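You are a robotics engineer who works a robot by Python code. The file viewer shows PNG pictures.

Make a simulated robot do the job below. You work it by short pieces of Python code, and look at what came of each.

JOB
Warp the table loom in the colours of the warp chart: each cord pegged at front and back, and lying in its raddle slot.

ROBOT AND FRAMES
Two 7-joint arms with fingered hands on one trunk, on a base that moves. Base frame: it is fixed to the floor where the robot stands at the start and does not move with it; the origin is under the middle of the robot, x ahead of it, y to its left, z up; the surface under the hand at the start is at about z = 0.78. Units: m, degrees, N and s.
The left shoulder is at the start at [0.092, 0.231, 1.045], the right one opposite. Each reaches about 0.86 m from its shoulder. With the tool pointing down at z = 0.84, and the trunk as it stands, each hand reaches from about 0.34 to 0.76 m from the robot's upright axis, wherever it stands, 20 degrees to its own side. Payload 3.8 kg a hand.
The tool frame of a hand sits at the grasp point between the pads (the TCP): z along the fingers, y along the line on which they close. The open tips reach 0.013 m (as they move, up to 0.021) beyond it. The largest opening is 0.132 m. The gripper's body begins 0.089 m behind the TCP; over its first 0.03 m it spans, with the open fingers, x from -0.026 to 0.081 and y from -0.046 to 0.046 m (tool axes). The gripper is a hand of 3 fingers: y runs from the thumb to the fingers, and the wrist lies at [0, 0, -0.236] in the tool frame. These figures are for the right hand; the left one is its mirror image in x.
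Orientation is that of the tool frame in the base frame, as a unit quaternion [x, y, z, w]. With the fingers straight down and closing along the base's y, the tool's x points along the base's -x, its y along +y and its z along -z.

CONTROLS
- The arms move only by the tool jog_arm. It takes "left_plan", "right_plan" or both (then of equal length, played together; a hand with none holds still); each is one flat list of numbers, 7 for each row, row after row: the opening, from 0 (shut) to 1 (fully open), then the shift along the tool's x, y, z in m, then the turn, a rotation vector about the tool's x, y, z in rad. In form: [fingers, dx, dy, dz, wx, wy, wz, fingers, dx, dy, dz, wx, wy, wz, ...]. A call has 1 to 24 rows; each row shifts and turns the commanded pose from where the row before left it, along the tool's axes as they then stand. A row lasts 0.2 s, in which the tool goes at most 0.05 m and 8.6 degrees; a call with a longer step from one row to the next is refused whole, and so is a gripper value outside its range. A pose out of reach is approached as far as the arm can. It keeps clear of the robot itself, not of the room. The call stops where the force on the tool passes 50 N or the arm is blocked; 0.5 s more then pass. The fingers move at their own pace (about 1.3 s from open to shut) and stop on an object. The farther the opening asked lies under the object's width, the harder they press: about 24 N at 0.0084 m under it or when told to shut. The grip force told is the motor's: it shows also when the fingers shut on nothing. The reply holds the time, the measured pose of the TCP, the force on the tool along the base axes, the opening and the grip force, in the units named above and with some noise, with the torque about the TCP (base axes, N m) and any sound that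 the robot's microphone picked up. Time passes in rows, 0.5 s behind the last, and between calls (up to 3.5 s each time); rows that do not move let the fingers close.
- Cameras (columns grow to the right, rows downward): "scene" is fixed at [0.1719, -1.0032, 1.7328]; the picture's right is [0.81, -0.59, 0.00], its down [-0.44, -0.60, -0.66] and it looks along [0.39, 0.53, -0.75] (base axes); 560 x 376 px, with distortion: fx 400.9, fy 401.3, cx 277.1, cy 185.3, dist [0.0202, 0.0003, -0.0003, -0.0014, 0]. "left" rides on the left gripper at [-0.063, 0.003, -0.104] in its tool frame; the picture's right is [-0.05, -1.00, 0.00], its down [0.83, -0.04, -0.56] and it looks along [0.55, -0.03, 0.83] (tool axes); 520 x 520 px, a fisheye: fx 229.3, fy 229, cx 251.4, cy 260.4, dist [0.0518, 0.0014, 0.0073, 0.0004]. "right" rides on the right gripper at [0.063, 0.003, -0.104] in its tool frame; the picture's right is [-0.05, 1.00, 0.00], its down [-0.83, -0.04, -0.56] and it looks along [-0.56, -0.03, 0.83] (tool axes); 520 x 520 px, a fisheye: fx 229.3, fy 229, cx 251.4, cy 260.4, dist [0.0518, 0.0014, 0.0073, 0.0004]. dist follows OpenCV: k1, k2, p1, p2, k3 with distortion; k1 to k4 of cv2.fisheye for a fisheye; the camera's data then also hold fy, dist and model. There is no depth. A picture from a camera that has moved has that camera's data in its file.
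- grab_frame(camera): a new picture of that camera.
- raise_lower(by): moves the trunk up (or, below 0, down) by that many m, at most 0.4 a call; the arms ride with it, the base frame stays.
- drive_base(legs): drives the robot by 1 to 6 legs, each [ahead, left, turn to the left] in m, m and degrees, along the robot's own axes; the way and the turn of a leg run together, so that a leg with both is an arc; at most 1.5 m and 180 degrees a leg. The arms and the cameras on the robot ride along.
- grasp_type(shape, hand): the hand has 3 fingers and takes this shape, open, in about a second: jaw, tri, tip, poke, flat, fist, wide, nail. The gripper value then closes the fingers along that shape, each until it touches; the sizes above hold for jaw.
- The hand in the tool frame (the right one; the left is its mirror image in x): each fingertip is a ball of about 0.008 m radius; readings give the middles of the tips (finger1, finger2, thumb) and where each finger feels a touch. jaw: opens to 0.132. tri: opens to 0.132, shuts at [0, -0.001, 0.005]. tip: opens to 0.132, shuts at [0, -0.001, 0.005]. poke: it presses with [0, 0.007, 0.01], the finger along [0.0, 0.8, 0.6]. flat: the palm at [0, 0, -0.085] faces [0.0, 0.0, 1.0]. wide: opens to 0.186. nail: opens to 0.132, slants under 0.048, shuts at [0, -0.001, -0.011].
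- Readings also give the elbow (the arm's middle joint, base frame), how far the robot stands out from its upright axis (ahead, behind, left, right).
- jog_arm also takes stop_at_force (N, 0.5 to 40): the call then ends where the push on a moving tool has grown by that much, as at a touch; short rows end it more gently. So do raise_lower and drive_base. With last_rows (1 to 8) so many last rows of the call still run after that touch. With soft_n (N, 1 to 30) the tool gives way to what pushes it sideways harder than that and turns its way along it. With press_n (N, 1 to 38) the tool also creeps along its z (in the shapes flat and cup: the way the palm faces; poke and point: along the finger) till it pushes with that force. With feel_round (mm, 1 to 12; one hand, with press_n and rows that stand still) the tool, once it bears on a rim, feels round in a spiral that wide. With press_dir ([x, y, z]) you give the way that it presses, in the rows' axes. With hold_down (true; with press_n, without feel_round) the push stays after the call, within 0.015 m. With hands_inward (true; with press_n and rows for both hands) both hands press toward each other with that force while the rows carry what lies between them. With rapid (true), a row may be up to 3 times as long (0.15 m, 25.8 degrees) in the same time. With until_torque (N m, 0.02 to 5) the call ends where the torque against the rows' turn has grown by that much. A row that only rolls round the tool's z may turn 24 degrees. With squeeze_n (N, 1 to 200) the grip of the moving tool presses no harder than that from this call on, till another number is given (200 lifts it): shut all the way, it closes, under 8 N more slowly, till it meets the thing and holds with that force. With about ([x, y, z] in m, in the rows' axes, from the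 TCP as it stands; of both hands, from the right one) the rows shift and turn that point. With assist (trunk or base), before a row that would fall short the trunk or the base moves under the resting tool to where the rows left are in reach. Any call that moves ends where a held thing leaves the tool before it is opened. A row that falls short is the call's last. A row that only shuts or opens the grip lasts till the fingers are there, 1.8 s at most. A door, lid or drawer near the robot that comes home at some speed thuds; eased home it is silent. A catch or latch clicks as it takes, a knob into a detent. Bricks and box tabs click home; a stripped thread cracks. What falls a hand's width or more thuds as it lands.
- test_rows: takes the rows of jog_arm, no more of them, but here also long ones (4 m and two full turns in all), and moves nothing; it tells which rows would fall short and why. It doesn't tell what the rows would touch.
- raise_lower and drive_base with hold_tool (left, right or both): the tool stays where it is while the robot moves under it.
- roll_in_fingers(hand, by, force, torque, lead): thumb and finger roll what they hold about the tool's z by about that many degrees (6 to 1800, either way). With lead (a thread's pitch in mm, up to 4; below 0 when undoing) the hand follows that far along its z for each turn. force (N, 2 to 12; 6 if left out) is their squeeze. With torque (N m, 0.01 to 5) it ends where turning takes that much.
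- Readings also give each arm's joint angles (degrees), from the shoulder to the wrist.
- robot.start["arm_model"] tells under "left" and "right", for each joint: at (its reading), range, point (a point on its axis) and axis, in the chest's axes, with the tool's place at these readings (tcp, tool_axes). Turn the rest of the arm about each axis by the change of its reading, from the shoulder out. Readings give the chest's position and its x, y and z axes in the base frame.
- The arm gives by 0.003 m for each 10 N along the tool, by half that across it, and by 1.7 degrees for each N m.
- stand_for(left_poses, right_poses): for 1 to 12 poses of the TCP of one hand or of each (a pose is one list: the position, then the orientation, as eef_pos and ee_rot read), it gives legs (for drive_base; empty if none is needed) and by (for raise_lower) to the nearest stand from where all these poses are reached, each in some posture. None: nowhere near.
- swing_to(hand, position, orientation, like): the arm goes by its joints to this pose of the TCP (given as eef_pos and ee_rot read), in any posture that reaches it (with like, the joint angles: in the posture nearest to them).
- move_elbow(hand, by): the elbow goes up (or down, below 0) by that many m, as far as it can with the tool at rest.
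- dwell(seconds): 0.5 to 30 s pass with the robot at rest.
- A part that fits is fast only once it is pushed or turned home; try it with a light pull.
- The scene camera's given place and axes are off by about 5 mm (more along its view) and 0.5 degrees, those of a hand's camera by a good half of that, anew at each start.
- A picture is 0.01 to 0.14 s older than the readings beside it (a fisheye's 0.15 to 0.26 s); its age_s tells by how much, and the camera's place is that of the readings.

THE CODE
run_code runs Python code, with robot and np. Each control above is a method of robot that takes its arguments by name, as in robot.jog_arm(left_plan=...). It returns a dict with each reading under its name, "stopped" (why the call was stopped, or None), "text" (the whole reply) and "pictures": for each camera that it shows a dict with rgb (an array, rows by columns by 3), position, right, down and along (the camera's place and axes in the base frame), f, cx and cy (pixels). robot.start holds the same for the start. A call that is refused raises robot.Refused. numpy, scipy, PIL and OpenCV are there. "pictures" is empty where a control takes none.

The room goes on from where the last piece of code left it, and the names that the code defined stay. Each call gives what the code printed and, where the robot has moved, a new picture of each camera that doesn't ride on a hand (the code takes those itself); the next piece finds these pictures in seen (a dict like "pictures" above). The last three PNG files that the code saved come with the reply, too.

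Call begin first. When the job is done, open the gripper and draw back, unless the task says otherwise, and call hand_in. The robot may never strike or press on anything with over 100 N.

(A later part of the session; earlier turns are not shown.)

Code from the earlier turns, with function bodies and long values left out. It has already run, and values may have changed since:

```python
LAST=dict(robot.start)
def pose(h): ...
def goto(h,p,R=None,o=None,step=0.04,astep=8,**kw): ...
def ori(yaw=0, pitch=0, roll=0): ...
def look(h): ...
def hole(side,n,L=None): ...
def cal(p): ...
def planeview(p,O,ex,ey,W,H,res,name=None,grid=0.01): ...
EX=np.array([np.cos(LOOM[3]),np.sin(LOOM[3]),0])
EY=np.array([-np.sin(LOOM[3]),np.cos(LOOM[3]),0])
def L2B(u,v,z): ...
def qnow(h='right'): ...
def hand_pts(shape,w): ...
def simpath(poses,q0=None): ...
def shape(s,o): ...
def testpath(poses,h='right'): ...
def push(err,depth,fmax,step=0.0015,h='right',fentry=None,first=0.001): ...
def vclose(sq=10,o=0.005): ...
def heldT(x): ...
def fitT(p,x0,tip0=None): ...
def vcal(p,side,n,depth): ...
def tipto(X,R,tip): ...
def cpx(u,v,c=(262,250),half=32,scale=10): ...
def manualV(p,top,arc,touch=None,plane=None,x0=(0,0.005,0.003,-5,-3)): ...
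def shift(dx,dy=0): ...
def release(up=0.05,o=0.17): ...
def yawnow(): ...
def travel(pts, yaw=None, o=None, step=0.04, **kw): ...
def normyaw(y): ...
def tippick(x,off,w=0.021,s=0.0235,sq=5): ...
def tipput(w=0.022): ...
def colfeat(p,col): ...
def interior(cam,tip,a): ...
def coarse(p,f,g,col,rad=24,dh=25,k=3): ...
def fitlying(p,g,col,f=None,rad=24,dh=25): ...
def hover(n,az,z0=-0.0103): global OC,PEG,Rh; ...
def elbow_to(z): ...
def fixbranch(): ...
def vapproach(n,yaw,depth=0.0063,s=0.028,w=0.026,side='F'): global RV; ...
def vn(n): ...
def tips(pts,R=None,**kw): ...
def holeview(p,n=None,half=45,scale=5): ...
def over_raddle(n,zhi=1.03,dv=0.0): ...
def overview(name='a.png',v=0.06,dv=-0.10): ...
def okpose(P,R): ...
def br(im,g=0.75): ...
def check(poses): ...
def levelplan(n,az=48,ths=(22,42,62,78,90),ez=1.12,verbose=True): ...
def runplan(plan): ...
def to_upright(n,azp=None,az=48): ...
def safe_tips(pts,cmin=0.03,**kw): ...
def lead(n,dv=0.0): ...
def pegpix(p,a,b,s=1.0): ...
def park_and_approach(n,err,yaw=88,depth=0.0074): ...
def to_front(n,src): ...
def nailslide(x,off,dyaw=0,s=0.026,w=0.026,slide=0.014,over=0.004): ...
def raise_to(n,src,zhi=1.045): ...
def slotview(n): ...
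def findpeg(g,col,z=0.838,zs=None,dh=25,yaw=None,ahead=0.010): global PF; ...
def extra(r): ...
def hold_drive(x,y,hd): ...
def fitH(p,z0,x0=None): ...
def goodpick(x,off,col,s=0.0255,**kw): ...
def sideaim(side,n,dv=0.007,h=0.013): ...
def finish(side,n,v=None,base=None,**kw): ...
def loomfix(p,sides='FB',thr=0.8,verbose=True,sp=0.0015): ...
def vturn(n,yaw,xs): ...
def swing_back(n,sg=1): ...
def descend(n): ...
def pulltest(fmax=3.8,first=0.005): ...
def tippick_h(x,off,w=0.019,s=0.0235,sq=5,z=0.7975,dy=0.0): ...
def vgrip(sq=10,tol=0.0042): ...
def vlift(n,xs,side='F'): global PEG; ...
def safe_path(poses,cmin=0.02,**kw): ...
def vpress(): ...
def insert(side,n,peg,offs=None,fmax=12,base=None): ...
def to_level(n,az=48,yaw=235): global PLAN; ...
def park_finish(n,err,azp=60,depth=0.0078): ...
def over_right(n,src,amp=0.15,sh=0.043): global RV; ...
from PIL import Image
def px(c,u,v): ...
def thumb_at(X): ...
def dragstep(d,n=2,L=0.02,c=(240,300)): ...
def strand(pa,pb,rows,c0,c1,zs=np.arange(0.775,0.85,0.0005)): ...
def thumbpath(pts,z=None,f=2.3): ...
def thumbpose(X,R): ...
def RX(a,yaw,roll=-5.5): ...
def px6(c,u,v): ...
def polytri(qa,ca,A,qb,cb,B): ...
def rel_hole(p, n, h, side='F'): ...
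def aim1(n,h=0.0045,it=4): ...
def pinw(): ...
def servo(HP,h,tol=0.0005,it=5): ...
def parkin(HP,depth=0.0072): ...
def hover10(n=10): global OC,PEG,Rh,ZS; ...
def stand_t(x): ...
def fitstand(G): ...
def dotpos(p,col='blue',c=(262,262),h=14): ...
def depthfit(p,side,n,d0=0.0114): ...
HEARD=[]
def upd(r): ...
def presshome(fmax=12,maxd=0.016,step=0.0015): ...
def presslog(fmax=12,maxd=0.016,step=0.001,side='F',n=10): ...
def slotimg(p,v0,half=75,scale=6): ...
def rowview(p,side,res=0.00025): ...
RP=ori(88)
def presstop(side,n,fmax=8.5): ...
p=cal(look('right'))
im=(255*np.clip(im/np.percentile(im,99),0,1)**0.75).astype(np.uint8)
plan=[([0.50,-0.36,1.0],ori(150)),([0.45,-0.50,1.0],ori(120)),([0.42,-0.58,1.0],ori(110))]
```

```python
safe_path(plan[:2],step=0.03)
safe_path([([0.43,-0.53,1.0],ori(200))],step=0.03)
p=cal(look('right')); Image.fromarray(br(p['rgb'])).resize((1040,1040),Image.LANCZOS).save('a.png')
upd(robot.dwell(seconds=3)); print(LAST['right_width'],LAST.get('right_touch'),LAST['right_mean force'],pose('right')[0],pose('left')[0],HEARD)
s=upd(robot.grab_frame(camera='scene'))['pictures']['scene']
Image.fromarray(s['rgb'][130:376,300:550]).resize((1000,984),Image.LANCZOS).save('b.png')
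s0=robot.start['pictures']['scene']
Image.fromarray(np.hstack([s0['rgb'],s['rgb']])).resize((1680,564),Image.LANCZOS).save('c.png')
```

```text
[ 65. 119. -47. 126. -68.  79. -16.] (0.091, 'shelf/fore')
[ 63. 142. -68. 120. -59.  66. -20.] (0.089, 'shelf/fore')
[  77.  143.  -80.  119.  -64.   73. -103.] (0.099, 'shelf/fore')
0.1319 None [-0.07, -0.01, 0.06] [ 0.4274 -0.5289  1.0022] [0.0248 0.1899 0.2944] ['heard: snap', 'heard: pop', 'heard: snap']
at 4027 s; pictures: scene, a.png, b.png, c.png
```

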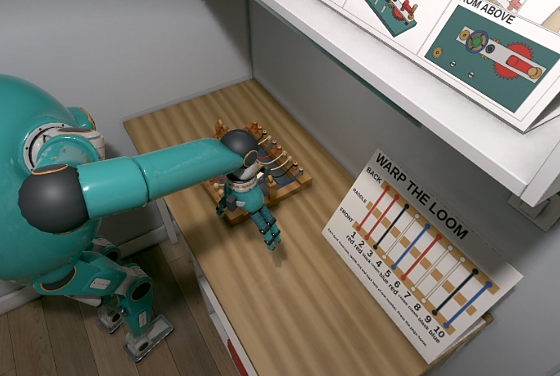

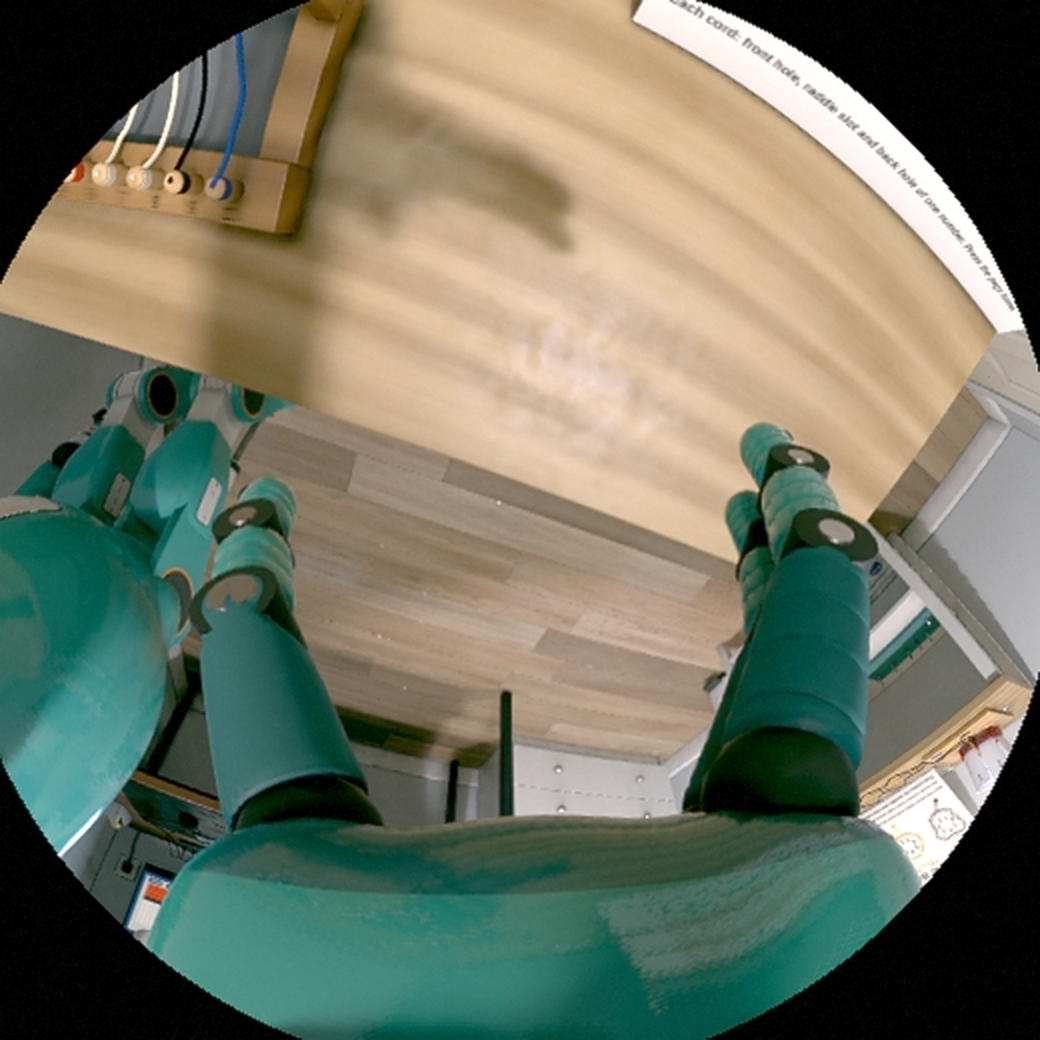

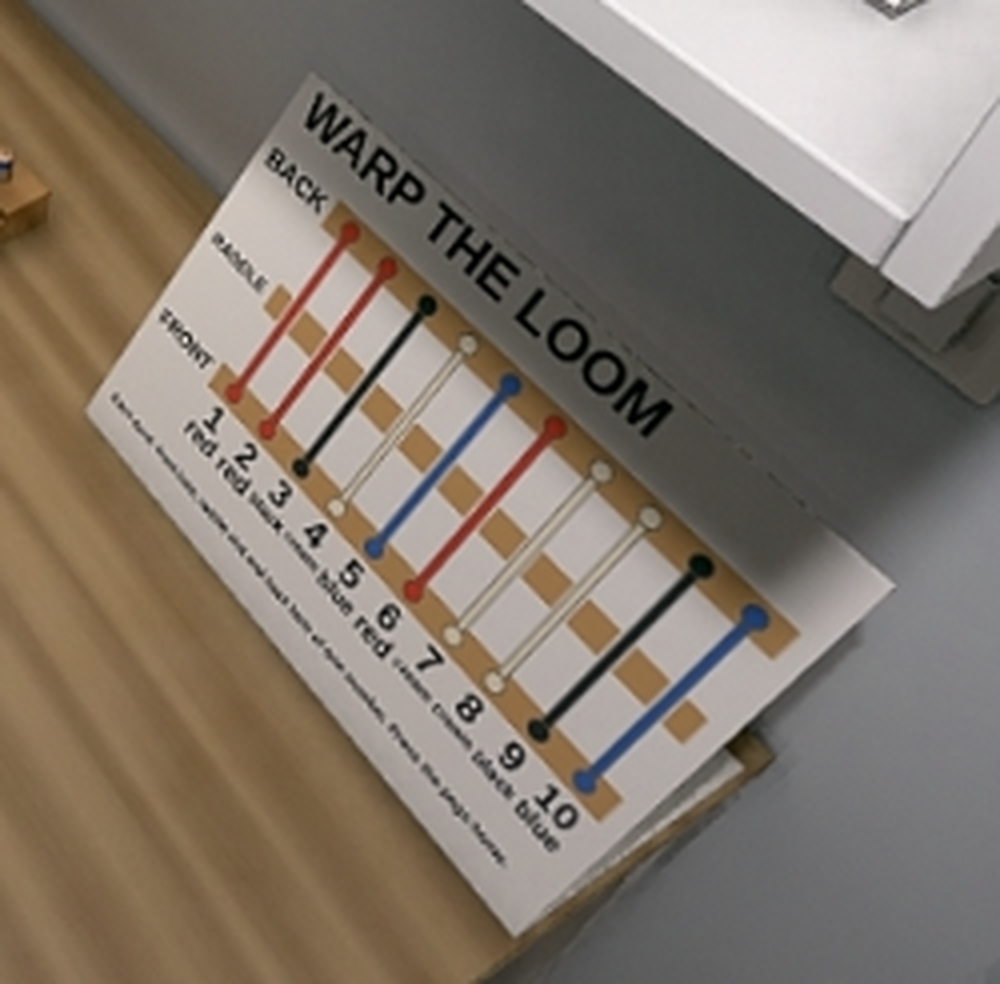

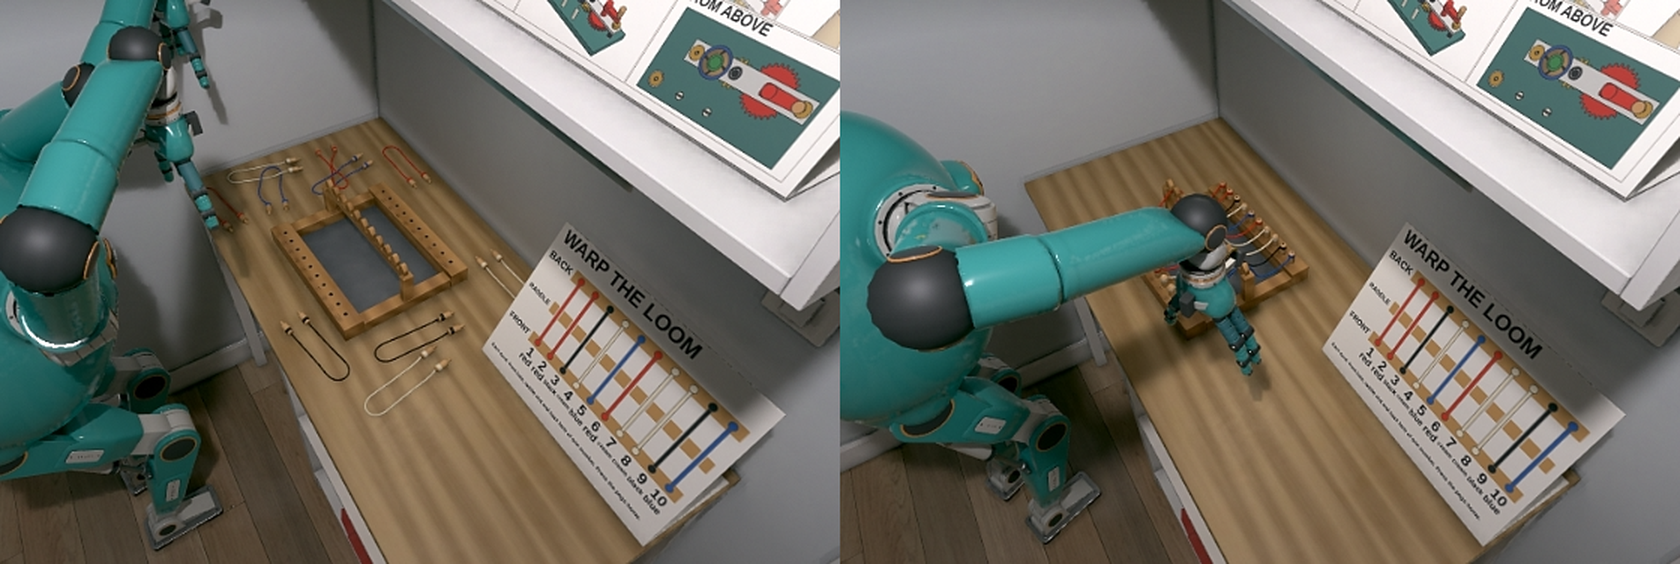

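Request:
hand_in()

```text
Handed in.
```

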